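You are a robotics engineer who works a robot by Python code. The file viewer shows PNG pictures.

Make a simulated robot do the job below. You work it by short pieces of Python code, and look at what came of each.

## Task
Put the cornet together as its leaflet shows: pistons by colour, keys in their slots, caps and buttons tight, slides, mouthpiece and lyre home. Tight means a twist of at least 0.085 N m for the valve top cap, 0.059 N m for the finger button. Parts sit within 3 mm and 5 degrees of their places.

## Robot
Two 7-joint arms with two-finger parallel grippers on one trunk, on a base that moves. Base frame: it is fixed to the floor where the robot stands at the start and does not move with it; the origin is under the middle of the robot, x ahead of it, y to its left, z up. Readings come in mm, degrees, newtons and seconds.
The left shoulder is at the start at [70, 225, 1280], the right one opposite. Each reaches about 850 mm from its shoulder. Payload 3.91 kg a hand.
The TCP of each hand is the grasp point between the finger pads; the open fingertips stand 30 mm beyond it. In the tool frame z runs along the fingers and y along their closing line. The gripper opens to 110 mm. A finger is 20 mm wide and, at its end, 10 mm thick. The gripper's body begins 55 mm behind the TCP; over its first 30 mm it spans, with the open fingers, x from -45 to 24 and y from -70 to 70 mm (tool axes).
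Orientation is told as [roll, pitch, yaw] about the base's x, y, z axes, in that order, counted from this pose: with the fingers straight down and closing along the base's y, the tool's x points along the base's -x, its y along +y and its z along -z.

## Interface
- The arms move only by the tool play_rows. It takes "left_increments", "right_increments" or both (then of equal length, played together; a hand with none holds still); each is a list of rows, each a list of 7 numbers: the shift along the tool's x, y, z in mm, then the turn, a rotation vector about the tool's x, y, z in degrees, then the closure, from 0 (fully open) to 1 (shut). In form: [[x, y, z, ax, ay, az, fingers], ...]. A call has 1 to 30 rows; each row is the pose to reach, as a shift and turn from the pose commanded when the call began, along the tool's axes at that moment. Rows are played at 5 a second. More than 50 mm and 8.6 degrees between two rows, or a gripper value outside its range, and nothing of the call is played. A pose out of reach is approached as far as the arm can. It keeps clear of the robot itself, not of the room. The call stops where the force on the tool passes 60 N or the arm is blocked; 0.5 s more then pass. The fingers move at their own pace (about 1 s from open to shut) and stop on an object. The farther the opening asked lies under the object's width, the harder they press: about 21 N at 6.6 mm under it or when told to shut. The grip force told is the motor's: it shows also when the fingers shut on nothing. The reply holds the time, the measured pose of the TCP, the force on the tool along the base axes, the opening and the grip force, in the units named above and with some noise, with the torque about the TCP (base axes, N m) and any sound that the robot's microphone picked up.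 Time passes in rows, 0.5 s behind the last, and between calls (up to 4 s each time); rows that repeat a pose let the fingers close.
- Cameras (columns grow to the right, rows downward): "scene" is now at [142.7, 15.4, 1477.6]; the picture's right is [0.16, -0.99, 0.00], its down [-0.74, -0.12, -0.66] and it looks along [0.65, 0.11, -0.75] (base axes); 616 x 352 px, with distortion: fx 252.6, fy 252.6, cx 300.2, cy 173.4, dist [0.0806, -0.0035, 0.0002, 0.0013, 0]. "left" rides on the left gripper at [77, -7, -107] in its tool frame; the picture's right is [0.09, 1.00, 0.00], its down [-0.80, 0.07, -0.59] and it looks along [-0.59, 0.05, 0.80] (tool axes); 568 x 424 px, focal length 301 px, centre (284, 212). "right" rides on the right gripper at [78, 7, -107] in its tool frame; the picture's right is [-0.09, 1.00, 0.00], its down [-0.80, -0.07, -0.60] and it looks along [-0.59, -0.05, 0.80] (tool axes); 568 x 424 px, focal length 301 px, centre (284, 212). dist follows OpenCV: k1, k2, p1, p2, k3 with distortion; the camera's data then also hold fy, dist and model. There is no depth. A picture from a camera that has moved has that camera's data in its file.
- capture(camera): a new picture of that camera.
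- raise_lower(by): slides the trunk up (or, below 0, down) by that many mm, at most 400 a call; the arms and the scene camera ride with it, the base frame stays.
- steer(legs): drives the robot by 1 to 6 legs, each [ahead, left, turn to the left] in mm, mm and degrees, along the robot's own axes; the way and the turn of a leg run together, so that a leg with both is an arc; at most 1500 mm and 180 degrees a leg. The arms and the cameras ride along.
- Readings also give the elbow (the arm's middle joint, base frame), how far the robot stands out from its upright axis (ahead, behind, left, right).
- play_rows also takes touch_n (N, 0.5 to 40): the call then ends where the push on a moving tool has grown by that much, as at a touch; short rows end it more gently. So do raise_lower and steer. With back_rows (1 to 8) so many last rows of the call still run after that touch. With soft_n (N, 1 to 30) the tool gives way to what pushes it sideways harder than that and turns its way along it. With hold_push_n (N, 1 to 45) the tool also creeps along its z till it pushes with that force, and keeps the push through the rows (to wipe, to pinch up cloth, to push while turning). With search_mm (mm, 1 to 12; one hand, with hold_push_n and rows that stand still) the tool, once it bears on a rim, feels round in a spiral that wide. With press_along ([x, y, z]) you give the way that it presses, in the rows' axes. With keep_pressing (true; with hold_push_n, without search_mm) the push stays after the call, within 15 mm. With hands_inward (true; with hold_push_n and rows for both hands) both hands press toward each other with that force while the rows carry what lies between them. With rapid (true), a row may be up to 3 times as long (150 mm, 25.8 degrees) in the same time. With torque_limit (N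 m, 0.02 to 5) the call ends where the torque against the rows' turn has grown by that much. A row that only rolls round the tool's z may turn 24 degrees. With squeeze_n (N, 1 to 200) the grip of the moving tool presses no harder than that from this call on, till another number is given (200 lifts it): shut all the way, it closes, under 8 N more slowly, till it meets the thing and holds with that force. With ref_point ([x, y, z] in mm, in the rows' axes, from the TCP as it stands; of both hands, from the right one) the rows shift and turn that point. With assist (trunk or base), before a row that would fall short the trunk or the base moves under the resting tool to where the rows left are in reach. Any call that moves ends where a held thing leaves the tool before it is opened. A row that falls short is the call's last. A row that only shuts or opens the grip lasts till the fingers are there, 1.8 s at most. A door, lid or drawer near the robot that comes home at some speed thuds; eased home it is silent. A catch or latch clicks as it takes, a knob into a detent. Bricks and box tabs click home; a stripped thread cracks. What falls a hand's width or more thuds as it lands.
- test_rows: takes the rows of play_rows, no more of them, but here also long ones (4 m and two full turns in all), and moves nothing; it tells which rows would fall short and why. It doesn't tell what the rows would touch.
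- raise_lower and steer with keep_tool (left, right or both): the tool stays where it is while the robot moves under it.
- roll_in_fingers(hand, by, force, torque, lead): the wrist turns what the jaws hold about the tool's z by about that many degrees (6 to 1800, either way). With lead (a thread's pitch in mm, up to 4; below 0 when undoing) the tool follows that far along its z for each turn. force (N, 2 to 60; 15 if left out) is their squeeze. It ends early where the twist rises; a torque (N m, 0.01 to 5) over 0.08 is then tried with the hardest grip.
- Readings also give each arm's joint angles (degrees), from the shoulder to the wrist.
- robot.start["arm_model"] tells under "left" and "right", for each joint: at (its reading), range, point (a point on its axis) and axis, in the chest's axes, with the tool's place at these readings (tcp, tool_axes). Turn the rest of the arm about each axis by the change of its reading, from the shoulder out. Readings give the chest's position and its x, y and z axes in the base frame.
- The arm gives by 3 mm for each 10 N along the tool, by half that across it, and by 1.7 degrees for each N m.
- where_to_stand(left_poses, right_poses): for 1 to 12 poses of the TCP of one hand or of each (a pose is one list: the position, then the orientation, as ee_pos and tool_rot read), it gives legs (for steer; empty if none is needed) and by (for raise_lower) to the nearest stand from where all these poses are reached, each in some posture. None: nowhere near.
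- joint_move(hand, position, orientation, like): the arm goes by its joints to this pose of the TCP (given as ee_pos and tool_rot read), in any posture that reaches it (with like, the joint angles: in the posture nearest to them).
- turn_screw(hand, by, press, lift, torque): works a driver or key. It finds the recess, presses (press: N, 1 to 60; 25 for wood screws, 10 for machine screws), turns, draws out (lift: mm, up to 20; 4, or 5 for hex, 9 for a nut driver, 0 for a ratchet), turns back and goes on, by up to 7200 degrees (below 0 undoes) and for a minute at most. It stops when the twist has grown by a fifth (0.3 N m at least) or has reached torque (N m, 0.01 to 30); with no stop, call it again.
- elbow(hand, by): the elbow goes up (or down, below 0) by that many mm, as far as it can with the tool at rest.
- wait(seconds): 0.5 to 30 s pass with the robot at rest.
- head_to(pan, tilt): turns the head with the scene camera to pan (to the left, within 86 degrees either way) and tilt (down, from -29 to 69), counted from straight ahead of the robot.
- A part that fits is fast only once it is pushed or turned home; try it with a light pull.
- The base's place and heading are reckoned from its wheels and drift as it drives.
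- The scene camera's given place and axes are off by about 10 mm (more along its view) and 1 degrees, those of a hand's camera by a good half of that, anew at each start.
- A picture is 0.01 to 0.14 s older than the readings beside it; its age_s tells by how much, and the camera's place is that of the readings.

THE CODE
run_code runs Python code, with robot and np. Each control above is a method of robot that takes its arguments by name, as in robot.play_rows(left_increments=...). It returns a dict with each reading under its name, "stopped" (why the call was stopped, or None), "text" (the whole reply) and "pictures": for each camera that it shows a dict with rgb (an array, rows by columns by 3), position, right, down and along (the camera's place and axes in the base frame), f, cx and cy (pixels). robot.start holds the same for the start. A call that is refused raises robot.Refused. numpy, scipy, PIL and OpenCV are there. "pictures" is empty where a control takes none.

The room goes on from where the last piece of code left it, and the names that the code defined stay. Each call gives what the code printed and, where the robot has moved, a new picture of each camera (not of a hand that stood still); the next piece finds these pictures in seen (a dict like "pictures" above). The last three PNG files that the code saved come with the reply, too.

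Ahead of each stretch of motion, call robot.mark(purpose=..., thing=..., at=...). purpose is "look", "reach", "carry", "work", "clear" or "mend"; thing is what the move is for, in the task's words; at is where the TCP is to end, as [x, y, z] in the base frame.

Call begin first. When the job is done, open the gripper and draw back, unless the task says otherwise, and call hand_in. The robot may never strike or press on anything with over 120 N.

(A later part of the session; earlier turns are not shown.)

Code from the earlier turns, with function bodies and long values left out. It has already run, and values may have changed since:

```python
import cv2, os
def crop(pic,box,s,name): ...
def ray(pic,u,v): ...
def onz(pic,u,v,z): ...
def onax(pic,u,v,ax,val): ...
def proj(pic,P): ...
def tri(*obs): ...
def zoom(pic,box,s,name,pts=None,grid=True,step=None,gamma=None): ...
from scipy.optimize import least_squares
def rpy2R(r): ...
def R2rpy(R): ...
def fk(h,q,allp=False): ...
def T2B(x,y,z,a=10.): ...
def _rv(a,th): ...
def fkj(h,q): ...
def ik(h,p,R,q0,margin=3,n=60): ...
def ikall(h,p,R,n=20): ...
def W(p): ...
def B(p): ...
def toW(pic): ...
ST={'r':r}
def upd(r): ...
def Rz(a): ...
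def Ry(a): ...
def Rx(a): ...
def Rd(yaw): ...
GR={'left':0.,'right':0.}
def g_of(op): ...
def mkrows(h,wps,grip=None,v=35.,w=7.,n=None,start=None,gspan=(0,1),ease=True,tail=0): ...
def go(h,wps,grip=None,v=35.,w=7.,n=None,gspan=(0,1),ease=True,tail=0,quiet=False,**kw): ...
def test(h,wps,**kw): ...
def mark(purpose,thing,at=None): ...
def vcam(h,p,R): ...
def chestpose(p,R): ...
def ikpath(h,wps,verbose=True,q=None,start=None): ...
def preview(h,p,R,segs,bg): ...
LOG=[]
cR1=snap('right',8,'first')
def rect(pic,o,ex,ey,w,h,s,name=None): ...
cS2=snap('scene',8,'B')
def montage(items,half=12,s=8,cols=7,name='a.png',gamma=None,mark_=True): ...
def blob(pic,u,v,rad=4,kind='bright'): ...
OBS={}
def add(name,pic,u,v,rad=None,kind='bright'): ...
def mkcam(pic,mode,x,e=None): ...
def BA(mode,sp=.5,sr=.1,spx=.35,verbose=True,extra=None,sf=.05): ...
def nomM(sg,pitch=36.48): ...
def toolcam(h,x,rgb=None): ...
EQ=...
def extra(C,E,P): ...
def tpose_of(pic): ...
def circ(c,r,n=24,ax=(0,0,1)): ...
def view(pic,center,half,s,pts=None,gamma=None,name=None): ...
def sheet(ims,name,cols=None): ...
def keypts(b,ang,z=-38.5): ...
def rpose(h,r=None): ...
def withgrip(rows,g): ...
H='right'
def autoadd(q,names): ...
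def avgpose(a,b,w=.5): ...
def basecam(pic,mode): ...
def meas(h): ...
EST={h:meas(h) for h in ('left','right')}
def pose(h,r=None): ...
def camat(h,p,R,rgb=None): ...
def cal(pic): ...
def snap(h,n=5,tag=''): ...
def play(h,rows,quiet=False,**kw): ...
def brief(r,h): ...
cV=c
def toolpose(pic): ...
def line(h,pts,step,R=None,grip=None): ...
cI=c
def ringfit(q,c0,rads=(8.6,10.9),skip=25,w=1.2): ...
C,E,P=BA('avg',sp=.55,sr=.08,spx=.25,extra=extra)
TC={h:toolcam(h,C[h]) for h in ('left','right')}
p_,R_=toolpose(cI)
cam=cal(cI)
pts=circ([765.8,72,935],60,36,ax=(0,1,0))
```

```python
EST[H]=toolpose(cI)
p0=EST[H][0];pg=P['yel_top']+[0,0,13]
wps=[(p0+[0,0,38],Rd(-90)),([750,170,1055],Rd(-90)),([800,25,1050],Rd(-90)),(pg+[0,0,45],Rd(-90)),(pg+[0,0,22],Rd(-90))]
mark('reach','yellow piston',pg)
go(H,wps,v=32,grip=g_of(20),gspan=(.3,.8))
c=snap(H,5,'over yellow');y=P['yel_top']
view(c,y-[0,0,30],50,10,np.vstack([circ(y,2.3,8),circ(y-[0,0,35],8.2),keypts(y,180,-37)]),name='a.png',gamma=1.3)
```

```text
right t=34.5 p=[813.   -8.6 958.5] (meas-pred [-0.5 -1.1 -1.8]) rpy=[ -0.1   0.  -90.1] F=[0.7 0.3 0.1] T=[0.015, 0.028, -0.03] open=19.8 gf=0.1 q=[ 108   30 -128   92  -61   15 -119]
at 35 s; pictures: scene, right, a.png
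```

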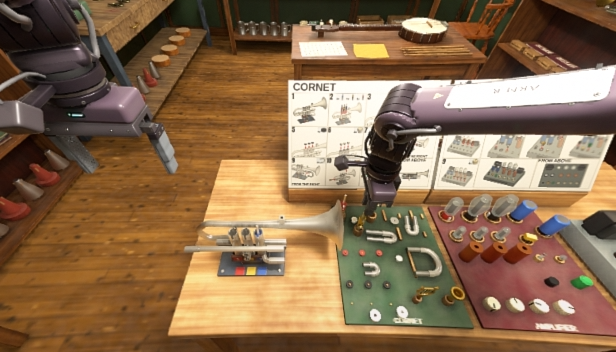

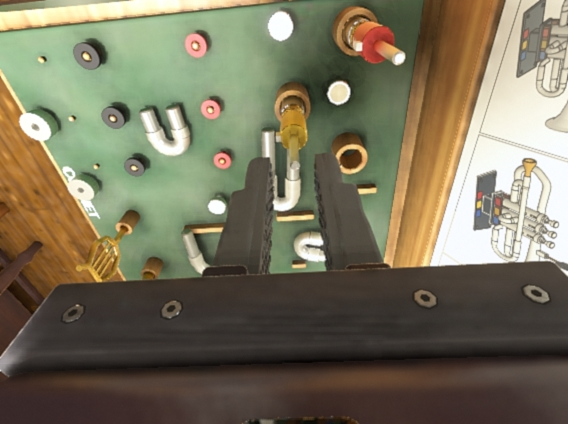

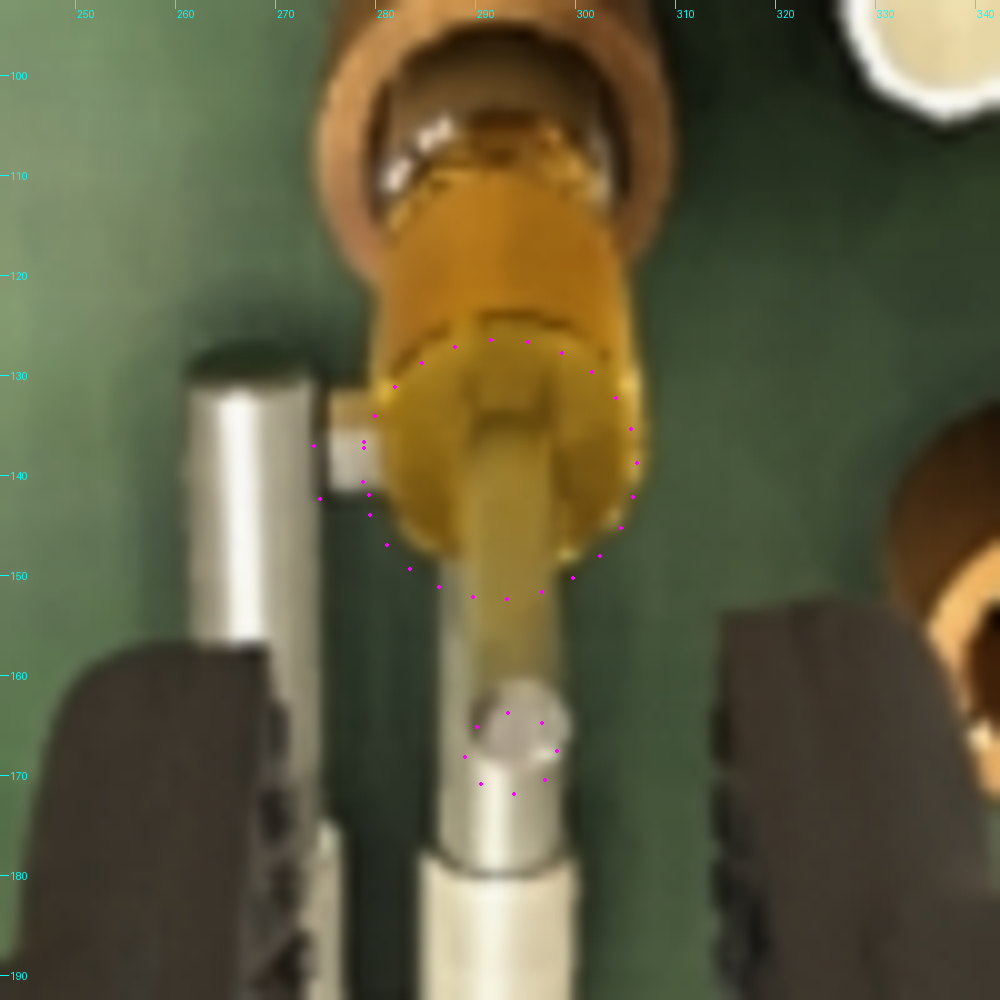

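```python
cY=c
add('yel_top',c,294.6,164.7);add('red_top',c,398.5,58,9,'white');add('btn2',c,338.5,92,17)
for k,u,v,rad,kind in [('red3',222.5,160,12,'red'),('red2',210.5,108.5,14,'red'),('red1',195.5,45,16,'red'),('blk3',133.5,166,4.5,'bright'),('blk2',113.5,117,5,'bright'),('blk1',86.5,54.5,6,'bright'),('btn1',217,206,12,'bright'),('btn3',280.5,26,19,'bright'),('capB',36,126,5,'dark'),('pin1',42,59,6,'ng'),('pin2',71.5,119,5,'ng')]: add(k,c,u,v,rad,kind)
add('red1',cR1,245.2,140,8,'red');add('blk1',cR1,234,76.5,4);add('pin1',cR1,229,37.5,4,'ng');add('capB',cR1,180.3,15)
add('red1',cS2,344.5,251.5,5,'red');add('blk1',cS2,349.3,283,2.5);add('capB',cS2,375.2,314.3,2.5,'dark')
EQ+=[('red1','red2'),('blk1','blk2'),('pin1','pin2'),('capB','capA')]
montage([(LOG[i],u,v,'%s %d'%(k,i)) for k,d in OBS.items() for i,(u,v) in d.items() if i==c['i'] or k in('red1','blk1','pin1','capB')],half=20,s=5,cols=7)
def refit(verbose=False):
    global C,E,P,TC
    keep={k:v for k,v in P.items() if k not in OBS}
    C,E,P=BA('avg',sp=.55,sr=.08,spx=.25,extra=extra,verbose=verbose);P.update(keep)
    TC={h:toolcam(h,C[h]) for h in ('left','right')}
refit(True)
P['btn3']=onz(cal(c),*OBS['btn3'][c['i']],P['btn2'][2])
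for k,v in P.items(): print(k,v)
p_,R_=toolpose(c);print(p_,R2rpy(R_),EST[H][0])
```

```text
avg cost 72.4
  right [-4.72  0.25  7.55 -0.19  0.17 -0.75  0.  ] +- [0.33 0.3  0.48 0.08 0.09 0.09 0.05]
  left [-3.09  0.79  5.14 -0.03  0.4   0.24 -0.  ] +- [0.72 0.55 0.78 0.17 0.2  0.15 0.05]
  scene [-0.51 13.96 18.05 -1.06  0.83 -0.63 -0.  ] +- [2.82 2.74 2.05 0.25 0.24 0.16 0.05]
  pic 0 right rms 0.22 [ 0.39  0.3  -0.26 -0.    0.01  0.06] []
  pic 1 left rms 0.19 [ 0.25 -0.65  0.44 -0.01 -0.02 -0.03] []
  pic 4 right rms 0.07 [-0.09  0.19 -0.17 -0.01  0.02  0.02] []
  pic 5 right rms 0.06 [-0.24  0.17  0.07  0.01  0.03 -0.02] []
  pic 6 scene rms 0.19 [-0.01  0.   -0.04 -0.    0.   -0.  ] []
  pic 7 right rms 0.21 [-0.32 -0.89 -0.4   0.19 -0.19 -0.06] []
  pic 8 right rms 0.16 [ 0.23  0.72 -0.06 -0.04  0.06 -0.01] []
  pic 9 right rms 0.20 [ 0.62  0.17 -0.23 -0.1   0.03 -0.01] []
  pic 10 right rms 0.23 [-0.08  0.38  0.45 -0.07  0.03  0.01] []
  pic 12 right rms 0.10 [-0.62  0.28 -0.37  0.01 -0.02  0.03] []
  pic 14 right rms 0.15 [-0.13 -1.16  0.69  0.03 -0.    0.  ] []
blue_top [858.43 -52.75 924.16]
yel_top [813.32  -7.98 924.2 ]
red_top [858.07  37.17 924.17]
btn2 [848.79  -2.59 822.61]
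btn1 [ 733.69 -100.35  822.58]
capC [ 846.87 -118.35  822.47]
capA [610.76 -71.63 822.44]
red3 [748.47 -53.36 817.62]
red2 [748.51  -8.29 817.59]
blk3 [668.45 -53.67 821.16]
blk2 [668.05  -9.   821.08]
pin3 [628.39 -53.8  812.43]
pin2 [628.34  -9.01 812.43]
scFL [704.5  352.99 807.83]
scFR [704.29 208.34 807.82]
v3 [731.54 253.2  949.04]
v2 [731.36 281.26 948.89]
v1 [731.28 309.22 948.91]
lyrehole [765.74 201.45 956.14]
scBR [759.93 208.69 807.75]
red1 [748.15  36.77 817.62]
blk1 [668.16  36.22 821.1 ]
capB [602.61 -10.37 822.4 ]
pin1 [628.19  36.18 812.42]
btn3 [808.67  43.67 822.61]
[812.64 -10.17 958.34] [ -0.22   0.17 -90.4 ] [812.99  -8.6  958.5 ]
at 35 s; pictures: a.png
```

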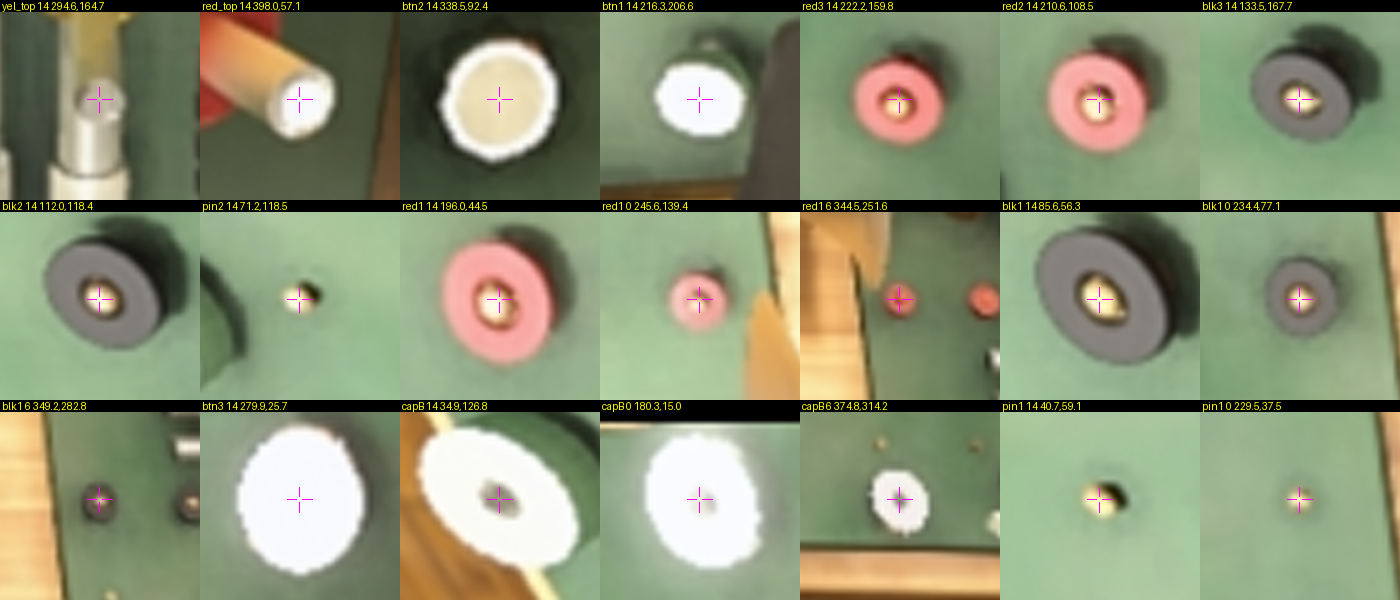

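```python
EST[H]=toolpose(cY)
def fetch_piston(nm,key,vk):
    pg=P[key]+[0,0,13]
    mark('reach',nm,pg)
    rows=withgrip(mkrows(H,[(pg,Rd(-90))],n=3,ease=False,grip=g_of(16)),1.0)
    r=play(H,rows)
    assert 3<r['right_opening']<5
    pg=EST[H][0];pa=P[vk]+[0,0,128+16]
    wps=[(pg+[0,0,40],Rd(-90)),(pg+[-3,0,115],Rd(-90)),([pg[0]-30,max(pg[1]+15,30),1140],Rd(-90)),([745,175,1138],Rd(-90)),(pa,Rd(-90))]
    mark('carry',nm,P[vk]+[0,0,38])
    go(H,wps,v=32)
    c=snap(H,6,nm+' over casing')
    pts=np.vstack([circ(P[k],r_) for k in ('v1','v2','v3') for r_ in (8.6,10.6)]+[circ(EST[H][0]-[0,0,z_],8.3) for z_ in (48,127.7)])
    zoom(c,(255,20,350,210),7,'a.png',pts=proj(cal(c),pts),step=5)
    return c
c=fetch_piston('yellow piston','yel_top','v2')
```

```text
right t=35.9 p=[813.2  -7.5 937.2] (meas-pred [-0.4  1.8 -0.2]) rpy=[  0.   0. -90.] F=[-0.6  0.1 -0.3] T=[-0.03, 0.005, -0.01] open=3.7 gf=21.0 q=[ 104   29 -127   90  -60   12 -120]
right t=40.2 p=[ 732.2  282.  1096.2] (meas-pred [0.9 0.7 3.3]) rpy=[  0.4   5.3 -90.3] F=[  0.1 -17.9   6. ] T=[2.975, -0.05, -0.01] open=3.7 gf=20.8 q=[ 120   -5 -110   86  -64   31  -86]
at 40 s; pictures: scene, right, left, a.png
```

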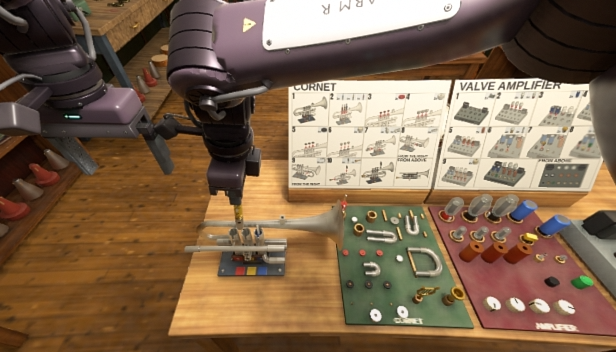

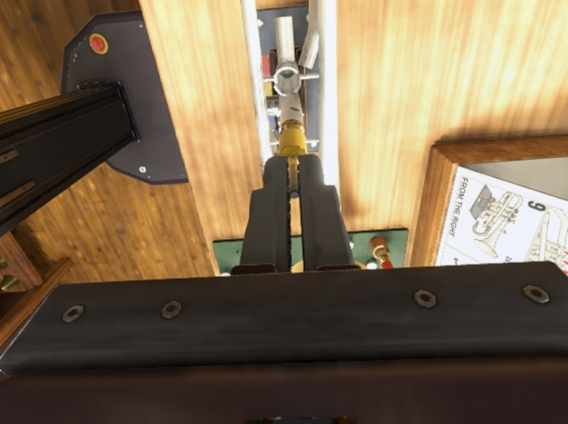

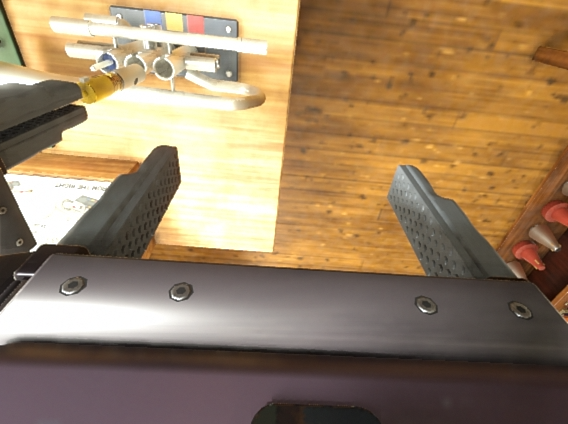

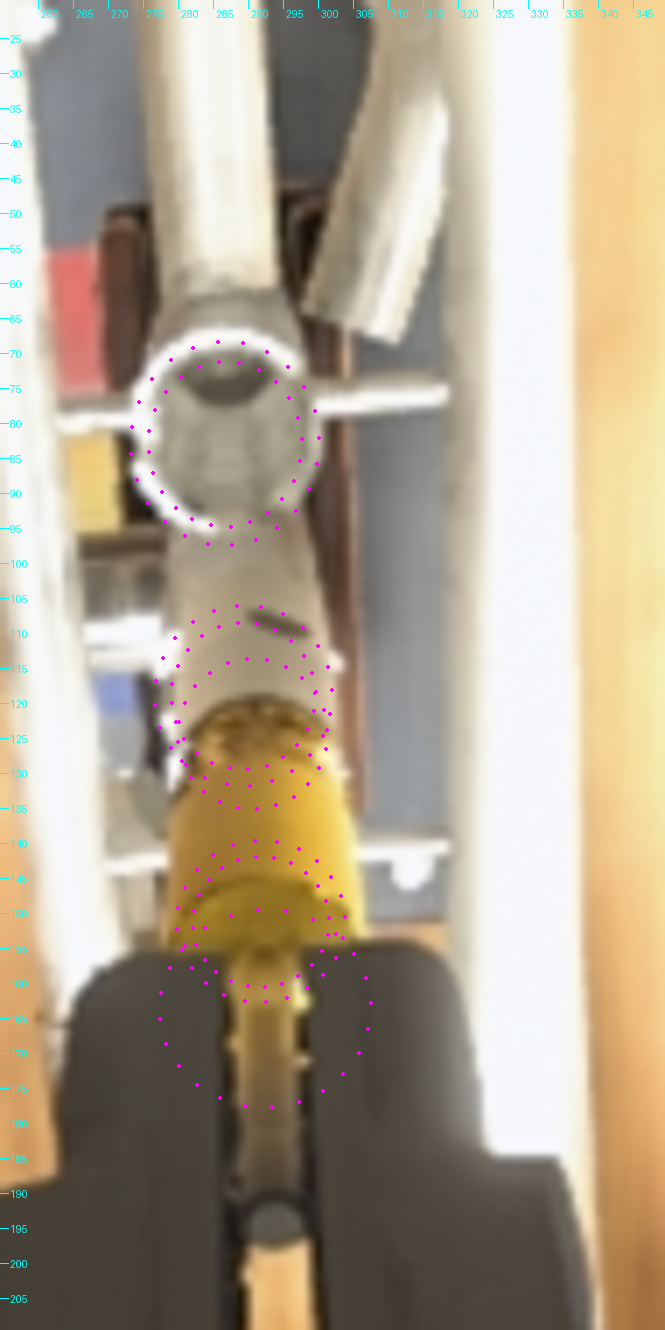

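```python
EST['left']=(meas('left')[0],Rd(0))
pl=EST['left'][0]+[-30,150,0]
ikpath('left',[(pl,Rd(0))])
mark('mend','idle left hand',pl)
go('left',[(pl,Rd(0))],v=35)
EST[H]=meas(H);brief(ST['r'],H)
c=snap(H,6,'yellow over casing')
pts=np.vstack([circ(P[k],r_) for k in ('v1','v2','v3') for r_ in (8.6,10.6)]+[circ(EST[H][0]-[0,0,z_],8.3) for z_ in (48,127.7)])
zoom(c,(255,20,350,210),7,'a.png',pts=proj(cal(c),pts),step=5)
```

```text
[ 701.  586. 1178.] [0. 0. 0.] q [ -9. 126.  13. 106. -81.  35. 116.] err 0.0 worst 0.0
left t=42.5 p=[ 700.6  580.5 1181.7] (meas-pred [-0.3 -5.1  3.3]) rpy=[-0.2  0.1 -0.1] F=[0.  0.8 0.8] T=[-0.028, 0.015, 0.01] open=110.0 gf=0.0 q=[ -5 132   7 108 -73  39 119]
right t=42.5 p=[ 730.2  282.8 1092.2] (meas-pred [-0.3 -5.1  3.3]) rpy=[  0.1   0.1 -89.9] F=[ 0.7 -0.3 -0.7] T=[0.023, 0.016, -0.03] open=3.7 gf=21.4 q=[ 122  -10 -112   82  -67   34  -87]
at 42 s; pictures: scene, right, left, a.png
```

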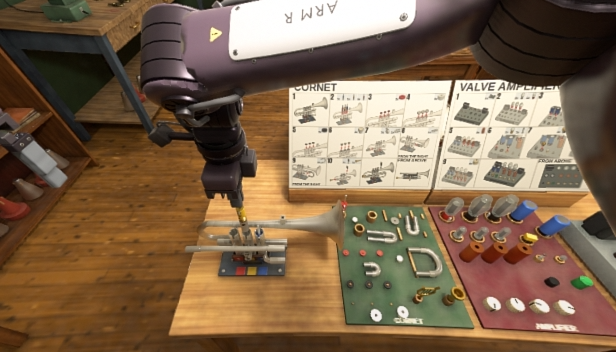

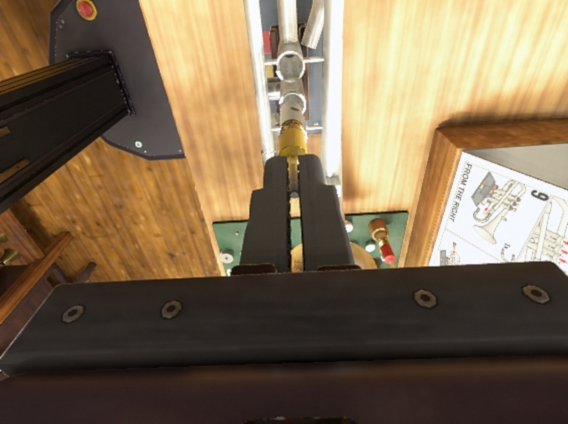

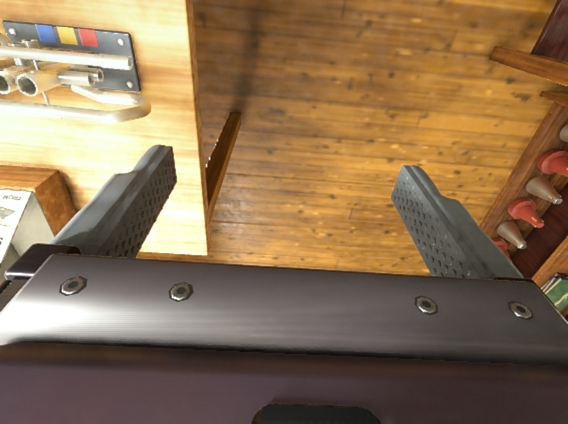

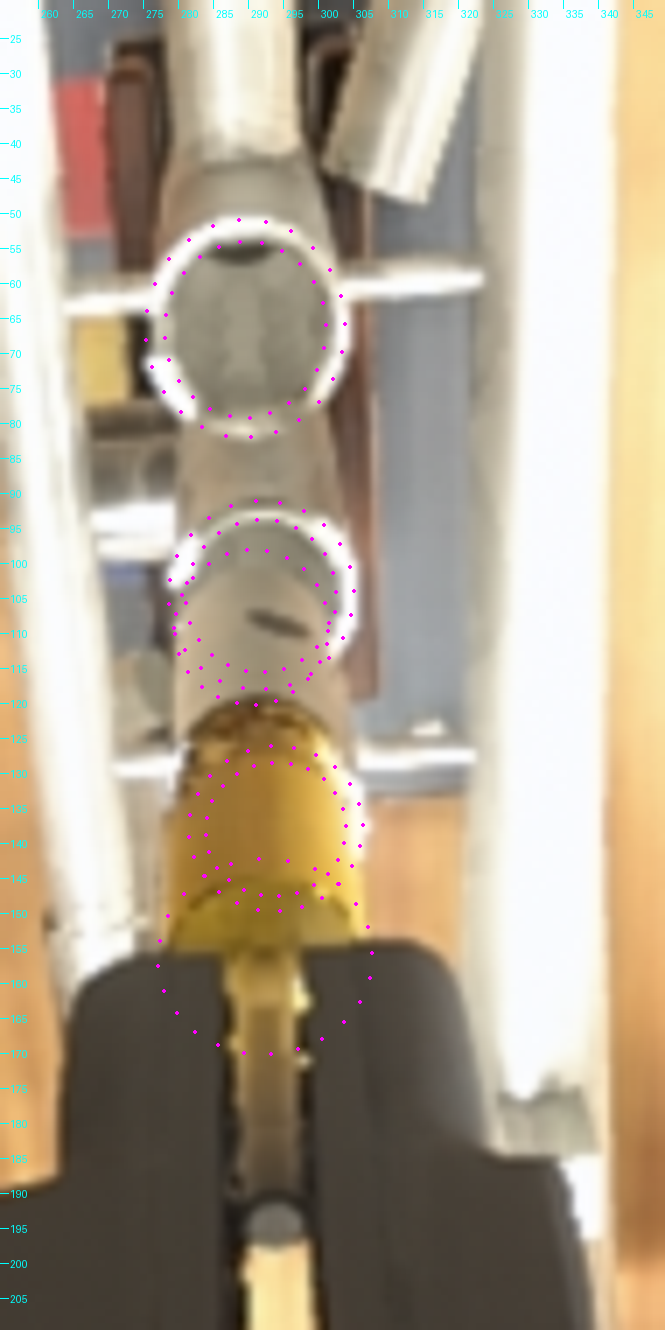

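```python
print(onz(TC[H],293.8,194.3,13))
off=np.array([-1.4,0,0])
t=P['v2']-Rd(-90)@off
mark('work','yellow piston',[t[0],t[1],987])
rows=line(H,[[t[0],t[1],1084],[t[0],t[1],1070],[t[0],t[1],1000],[t[0],t[1],981]],[4,3.5,6,2.5],R=Rd(-90));print(len(rows))
r=play(H,rows,touch_n=5)
c=snap(H,4,'yellow in');view(c,P['v2'],60,8,np.vstack([circ(P[k],r_) for k in ('v2','v1') for r_ in (8.6,10.6)]),name='a.png')
```

```text
[-1.54 -0.11 13.  ]
27
right t=48.6 p=[732.  283.5 988.8] (meas-pred [0.7 0.9 7.8]) rpy=[  0.2  -0.4 -90. ] F=[-0.  -0.8 -1.2] T=[-0.033, -0.015, 0.0] open=3.7 gf=21.3 q=[ 110  -14 -119   79  -60   25  -86]
    stopped in row 26 (right hand): the force on the tool changed by as much as was asked; the commanded pose now lies on the row's line, as far along as the tool got
   STOPPED: stopped in row 26 (right hand): the force on the tool changed by as much as was asked; the commanded pose now lies on the row's line, as far along as the tool got
at 49 s; pictures: scene, right, a.png
```

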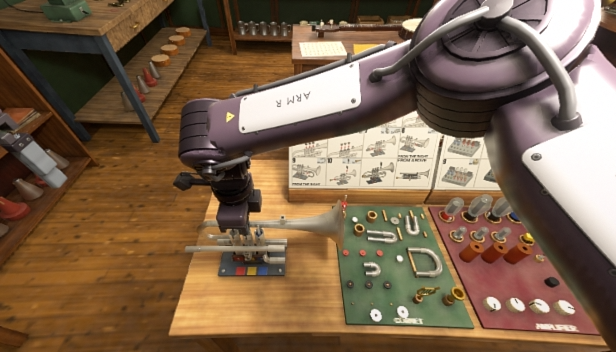

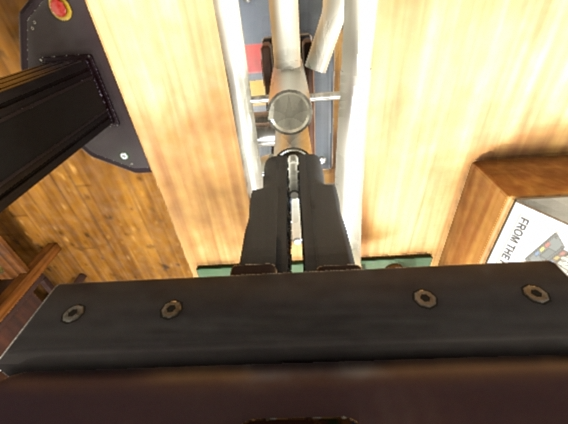

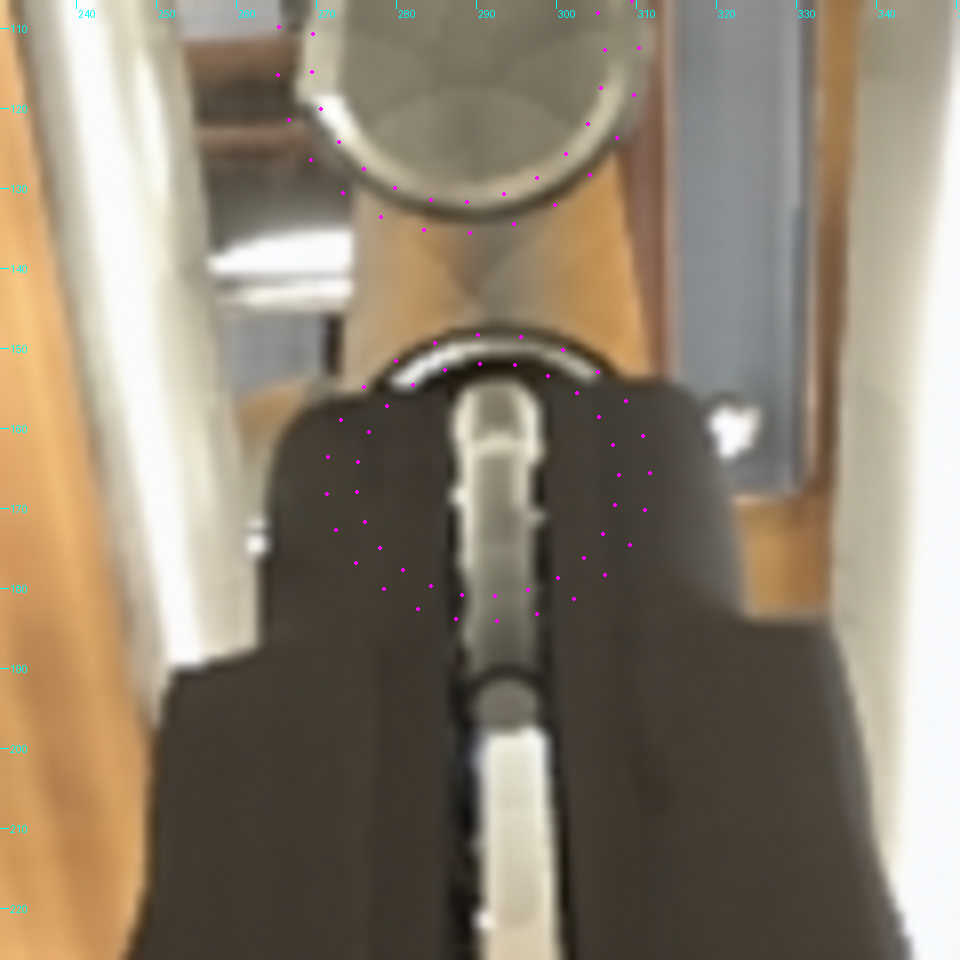

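```python
c0=c
mark('work','yellow piston',EST[H][0]-[0,0,1])
r=play(H,[[0,0,2,0,0,0,1],[0,0,4.5,0,0,0,1],[0,0,4.5,0,0,0,1]])
c=snap(H,4,'yellow pressed')
sheet([zoom(q,(255,80,330,210),7,None,step=5) for q in (c0,c)],'a.png')
```

```text
right t=49.2 p=[732.  283.8 989.2] (meas-pred [-0.   0.2  5. ]) rpy=[  0.4  -0.3 -89.9] F=[ 0.9 -0.5  8.2] T=[0.002, 0.01, 0.03] open=3.7 gf=21.2 q=[ 110  -13 -119   80  -60   25  -86]
at 49 s; pictures: scene, a.png
```

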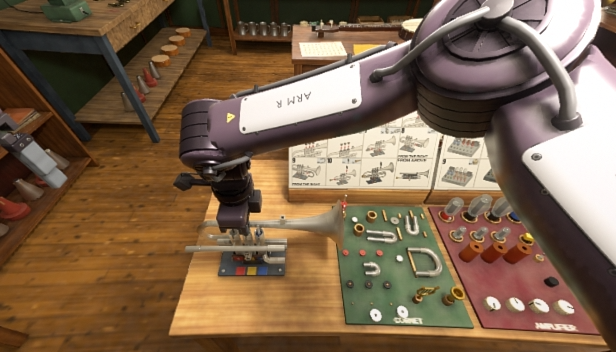

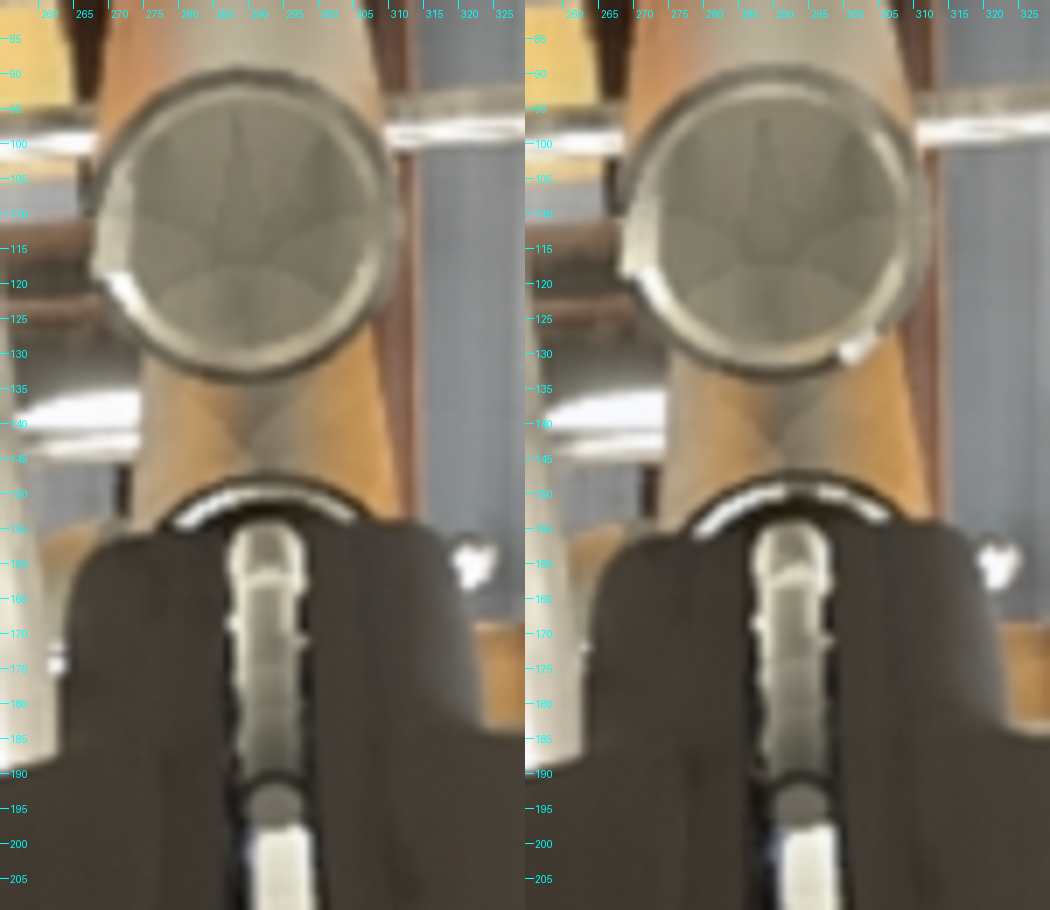

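```python
def cmd_from_meas(h):
    p,R=meas(h);F=W(ST['r'][h+'_ft_force']);Ft=R.T@F
    d=R@(Ft*np.array([.15,.15,.3])) if np.linalg.norm(F)>2.5 else np.zeros(3)
    return p-d,R,d
def leave(h,op,wps,grip=None,gspan=(.3,.8),v=32,w=7,unload=True,**kw):
    p,R,d=cmd_from_meas(h)
    EST[h]=(p,avgpose((p,R),EST[h],.5)[1]);R=EST[h][1];g=g_of(op);pre=[]
    dt=[float(x) for x in R.T@d] if unload else [0.,0.,0.]
    if np.linalg.norm(dt)>0: pre.append(dt+[0,0,0,GR[h]])
    pre.append(dt+[0,0,0,g]);g_old=GR[h];GR[h]=g
    rows=mkrows(h,wps,grip=grip,gspan=gspan,v=v,w=w,start=(p+R@dt,R));GR[h]=g_old
    rows=[[a+b for a,b in zip(rw[:3],dt)]+rw[3:] for rw in rows]
    assert len(pre+rows)<=30,len(rows)
    return play(h,pre+rows,**kw)
p0=EST[H][0];pg=P['red_top']+[0,0,13]
wps=[(p0+[0,0,32],Rd(-90)),([765,195,1050],Rd(-90)),([845,65,1045],Rd(-90)),(pg+[0,0,48],Rd(-90)),(pg+[0,0,22],Rd(-90))]
mark('reach','red piston',pg)
leave(H,20,wps)
c=snap(H,5,'over red');y=P['red_top']
view(c,y-[0,0,30],50,10,np.vstack([circ(y,2.3,8),circ(y-[0,0,35],8.2),keypts(y,180,-37)]),name='a.png',gamma=1.)
```

```text
right t=53.7 p=[857.7  37.2 957.3] (meas-pred [-0.7  0.1 -3.4]) rpy=[ -0.1   0.  -90. ] F=[ 0.1  0.3 -0.2] T=[0.033, 0.015, 0.03] open=19.8 gf=0.0 q=[ 104   18 -127   76  -61   21 -120]
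at 54 s; pictures: scene, right, a.png
```

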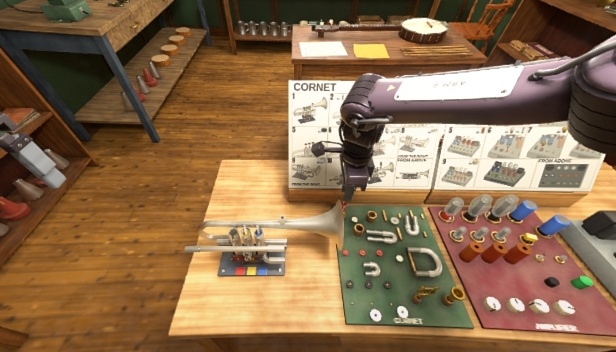

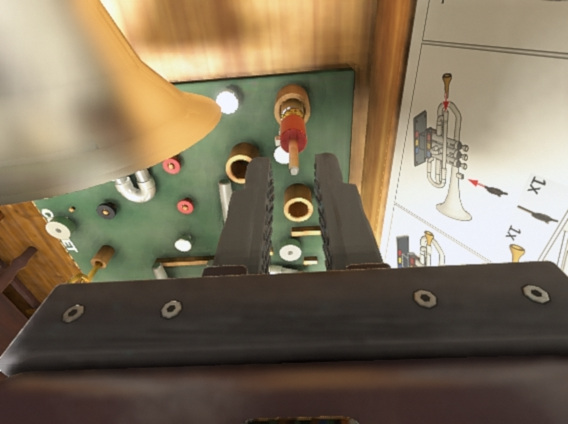

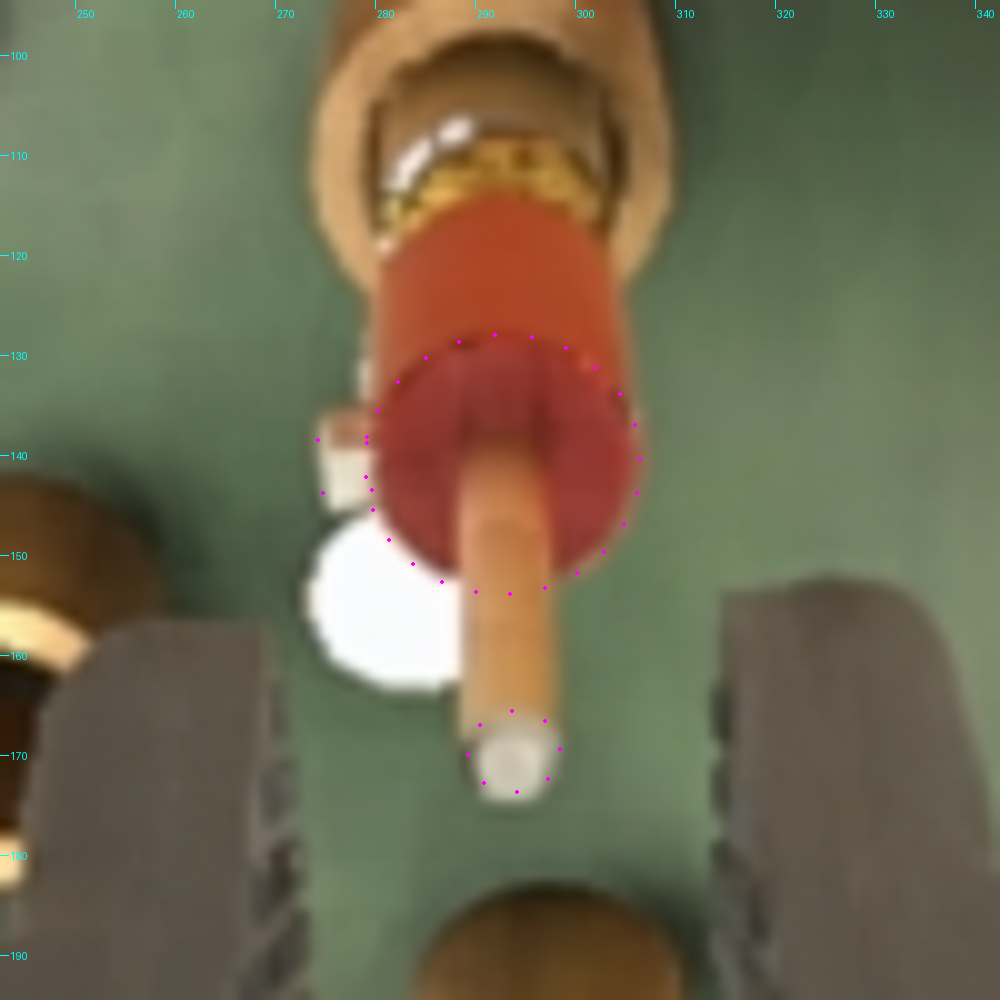

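```python
cRd=c
add('red_top',c,293.7,170.6);add('btn3',c,228,101,17);add('capC',c,290,252.5);add('btn1',c,183,244.5,11);add('red3',c,186,206,11,'red')
EST[H]=(EST[H][0]+[0,0.2,-0.8],EST[H][1])
c=fetch_piston('red piston','red_top','v1')
```

```text
right t=55.6 p=[858.   36.8 937.2] (meas-pred [-0.3 -1.6  0.1]) rpy=[ -0.  -0. -90.] F=[ 0.6  0.2 -0.4] T=[-0.002, -0.01, -0.01] open=3.7 gf=20.5 q=[ 102   17 -127   75  -60   19 -120]
right t=60.0 p=[ 731.9  310.  1098.2] (meas-pred [0.7 0.7 5.3]) rpy=[  0.1   0.2 -90. ] F=[-0.6  2.5 12. ] T=[-0.072, 0.053, -0.01] open=3.7 gf=21.1 q=[ 121  -15 -111   74  -69   36  -89]
at 60 s; pictures: scene, right, a.png
```

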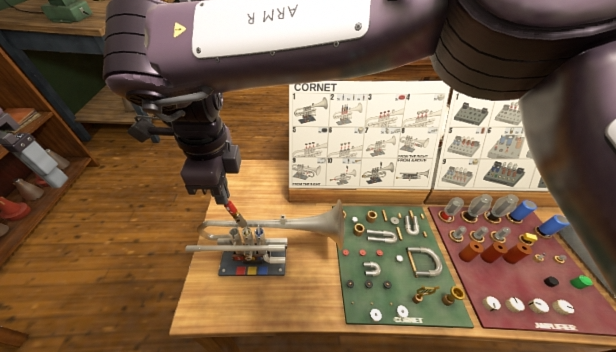

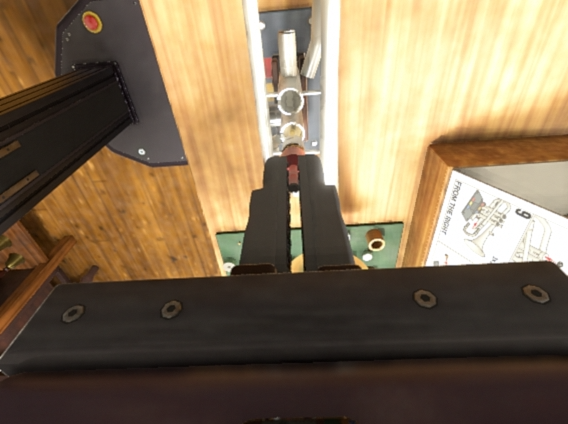

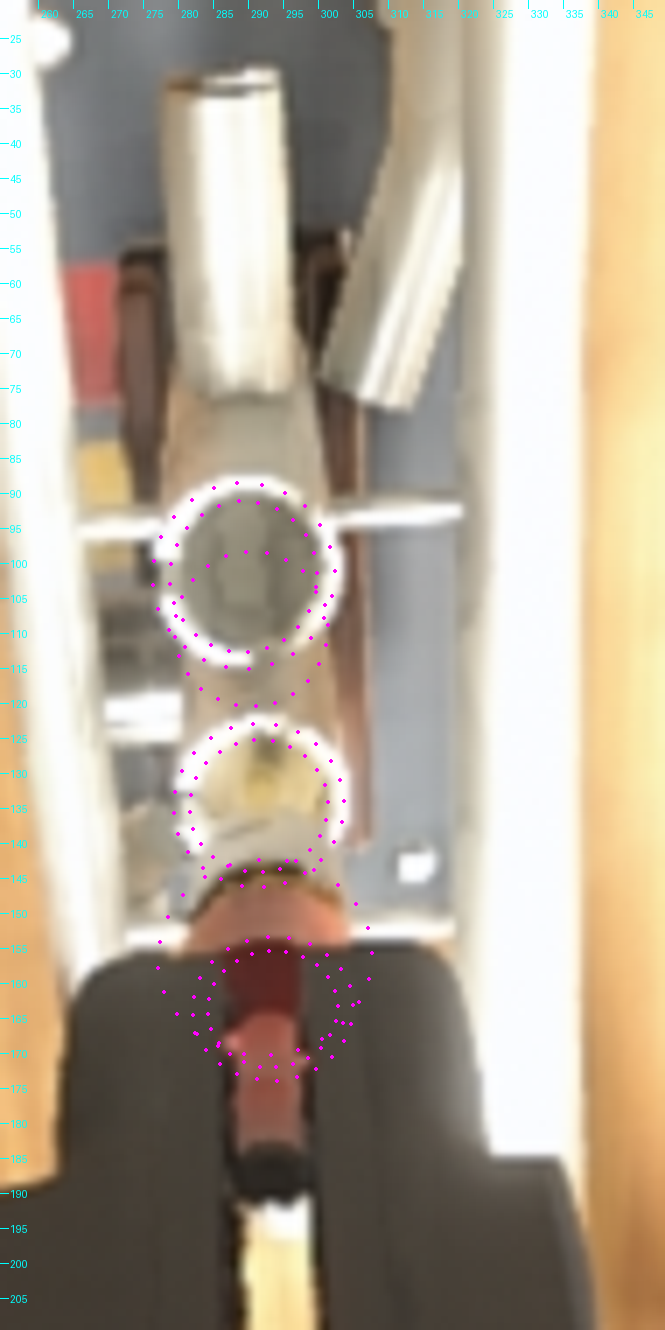

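```python
mark('mend','red piston',EST[H][0]+[0,0,20])
p_,R_=EST[H];EST[H]=(np.array([731.3,309.4,1093.2]),Rd(-90))
go(H,[([731.3,312,1117],Rd(-90))],n=3,ease=False)
c=snap(H,8,'red tilted');s=snap('scene',10);l=snap('left',6)
zoom(c,(255,70,335,210),9,'a.png',step=5,gamma=.8)
zoom(s,(200,170,280,250),14,'b.png',step=5)
```

```text
right t=61.0 p=[ 731.4  311.7 1117.1] (meas-pred [ 0.3 -1.2  0.2]) rpy=[  0.    0.1 -90. ] F=[-0.9  0.6 -1.2] T=[-0.002, -0.01, 0.03] open=3.8 gf=21.1 q=[ 123  -15 -110   74  -70   38  -90]
at 61 s; pictures: scene, right, a.png, b.png
```

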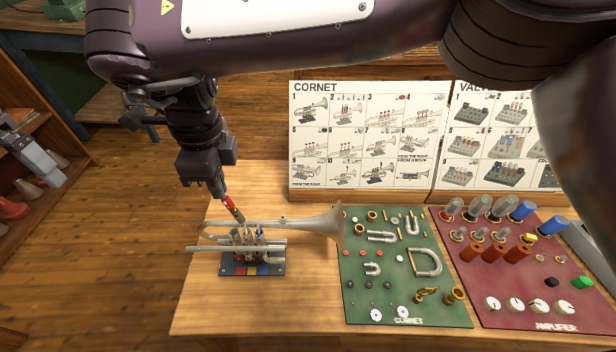

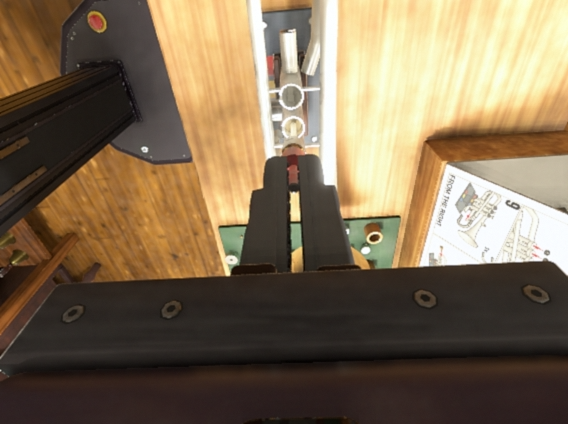

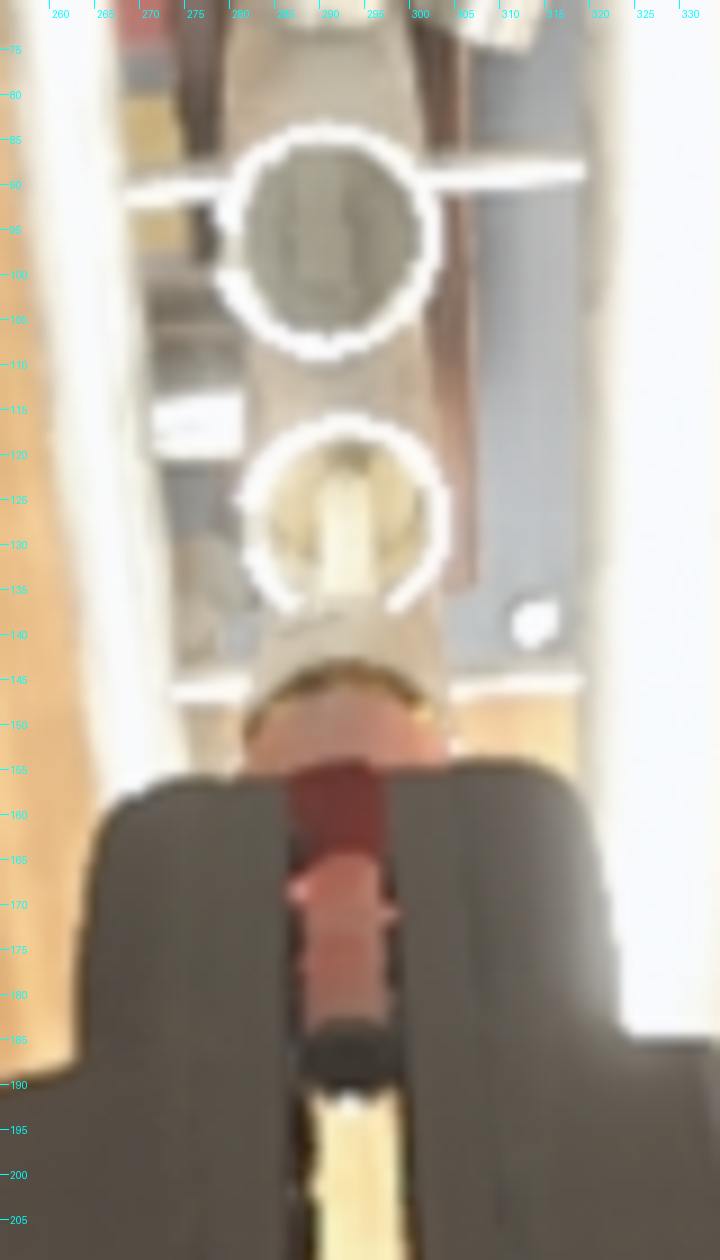

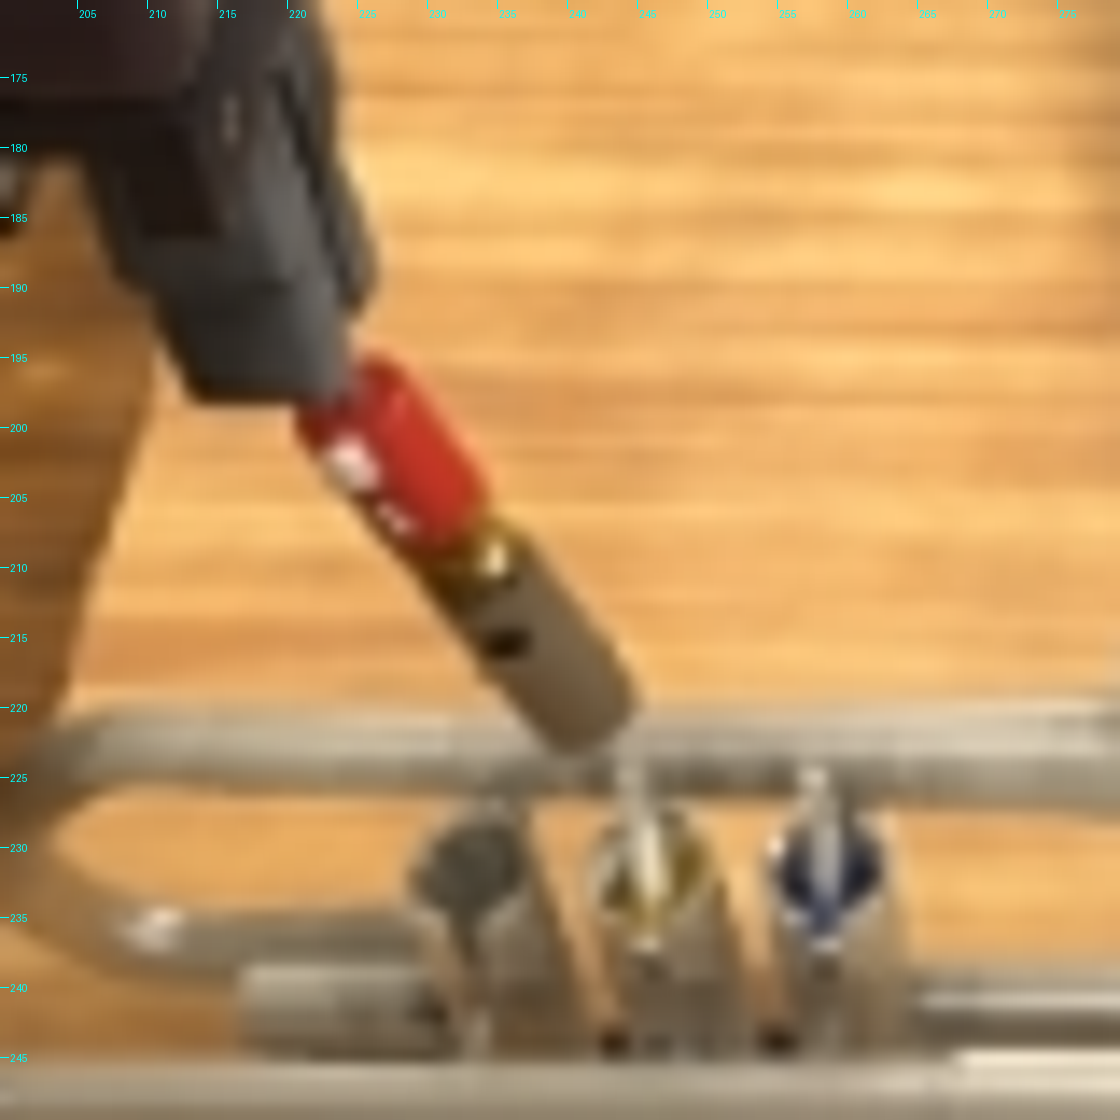

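```python
tc=TC[H]
def edge_v(x0,z0,th,L,r):
    ax=np.array([-np.sin(np.radians(th)),0,np.cos(np.radians(th))])
    return proj(tc,circ(np.array([x0,0,z0])+L*ax,r,180,ax=ax))[:,1].min()
from scipy.optimize import brentq
# lengths from the upright blue piston
x0b=onz(tc,293.7,199.4,7.4)[0]
Ls=[brentq(lambda L:edge_v(x0b,7.4,0,L,r_)-v_,10,150) for r_,v_ in ((8.2,147),(8.2,128.5),(8.3,119.5),(8.3,101))];print(x0b,Ls)
sc=cal(s);d_s=np.array([[232.8,231.3],[245.3,231],[258,231]])-proj(sc,[P['v1'],P['v2'],P['v3']]);print(d_s);d_s=d_s.mean(0)
p_,R_=EST[H]
def f(x):
    x0,z0,th=x;ax=np.array([-np.sin(np.radians(th)),0,np.cos(np.radians(th))])
    o=[(proj(tc,[x0,0,z0])[1]-187.3)/.4]+[(edge_v(x0,z0,th,L,8.25)-v_)/.5 for L,v_ in zip(Ls,(154.2,145.7,143,135.7))]
    o+=list((proj(sc,p_+R_@(np.array([x0,0,z0])+Ls[3]*ax))+d_s-[241.3,220.3])/.7)+[(z0-13)/2]
    return o
so=least_squares(f,[2,13,16]);print(so.x,np.round(so.fun,1))
```

```text
-0.5027649770497646 [35.73907963036238, 61.14469385525462, 75.81206027783001, 113.97560570018065]
[[-0.35 -0.36]
 [-0.51 -0.65]
 [-0.43 -0.58]]
[ 2.06 13.2  15.29] [-0.  -0.6  1.3 -0.3 -0.3 -0.  -0.2  0.1]
at 61 s; pictures: none, as the robot has not moved
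```

```python
x0,z0,th=so.x;Rt=Rd(-90)@Ry(th);top_t=np.array([x0,0,z0])
tcp_for=lambda zb: np.array([P['v1'][0],P['v1'][1],zb+114])-Rt@top_t
wps=[(tcp_for(990),Rt),(tcp_for(962),Rt)];ikpath(H,wps)
mark('mend','red piston',tcp_for(962))
go(H,wps,v=14,w=5)
c=snap(H,8,'red over casing');s=snap('scene',10)
ax=np.array([-np.sin(np.radians(th)),0,np.cos(np.radians(th))]);p_,R_=EST[H]
pts=np.vstack([circ(P[k],r_) for k in ('v1','v2') for r_ in (8.6,10.6)]+[circ(p_+R_@(top_t+L*ax),8.3,ax=R_@ax) for L in (114,)])
zoom(c,(255,110,335,230),9,'a.png',pts=proj(cal(c),pts),step=5)
zoom(s,(200,180,280,250),14,'b.png',step=5,pts=proj(cal(s),pts)+d_s)
```

```text
[ 731.  304. 1116.] [  0.  15. -90.] q [ 117.    1. -104.   87.  -60.   27.  -86.] err 0.2 worst 0.3
[ 731.  304. 1088.] [  0.  15. -90.] q [ 114.    0. -106.   88.  -58.   24.  -86.] err 0.0 worst 0.3
right t=62.8 p=[ 731.3  303.4 1088.1] (meas-pred [-0.  -1.2 -0.3]) rpy=[ -0.   15.3 -90.1] F=[-0.   0.3 -0.6] T=[0.005, 0.03, -0.03] open=3.8 gf=20.4 q=[ 114    1 -106   89  -58   24  -85]
at 63 s; pictures: scene, right, a.png, b.png
```

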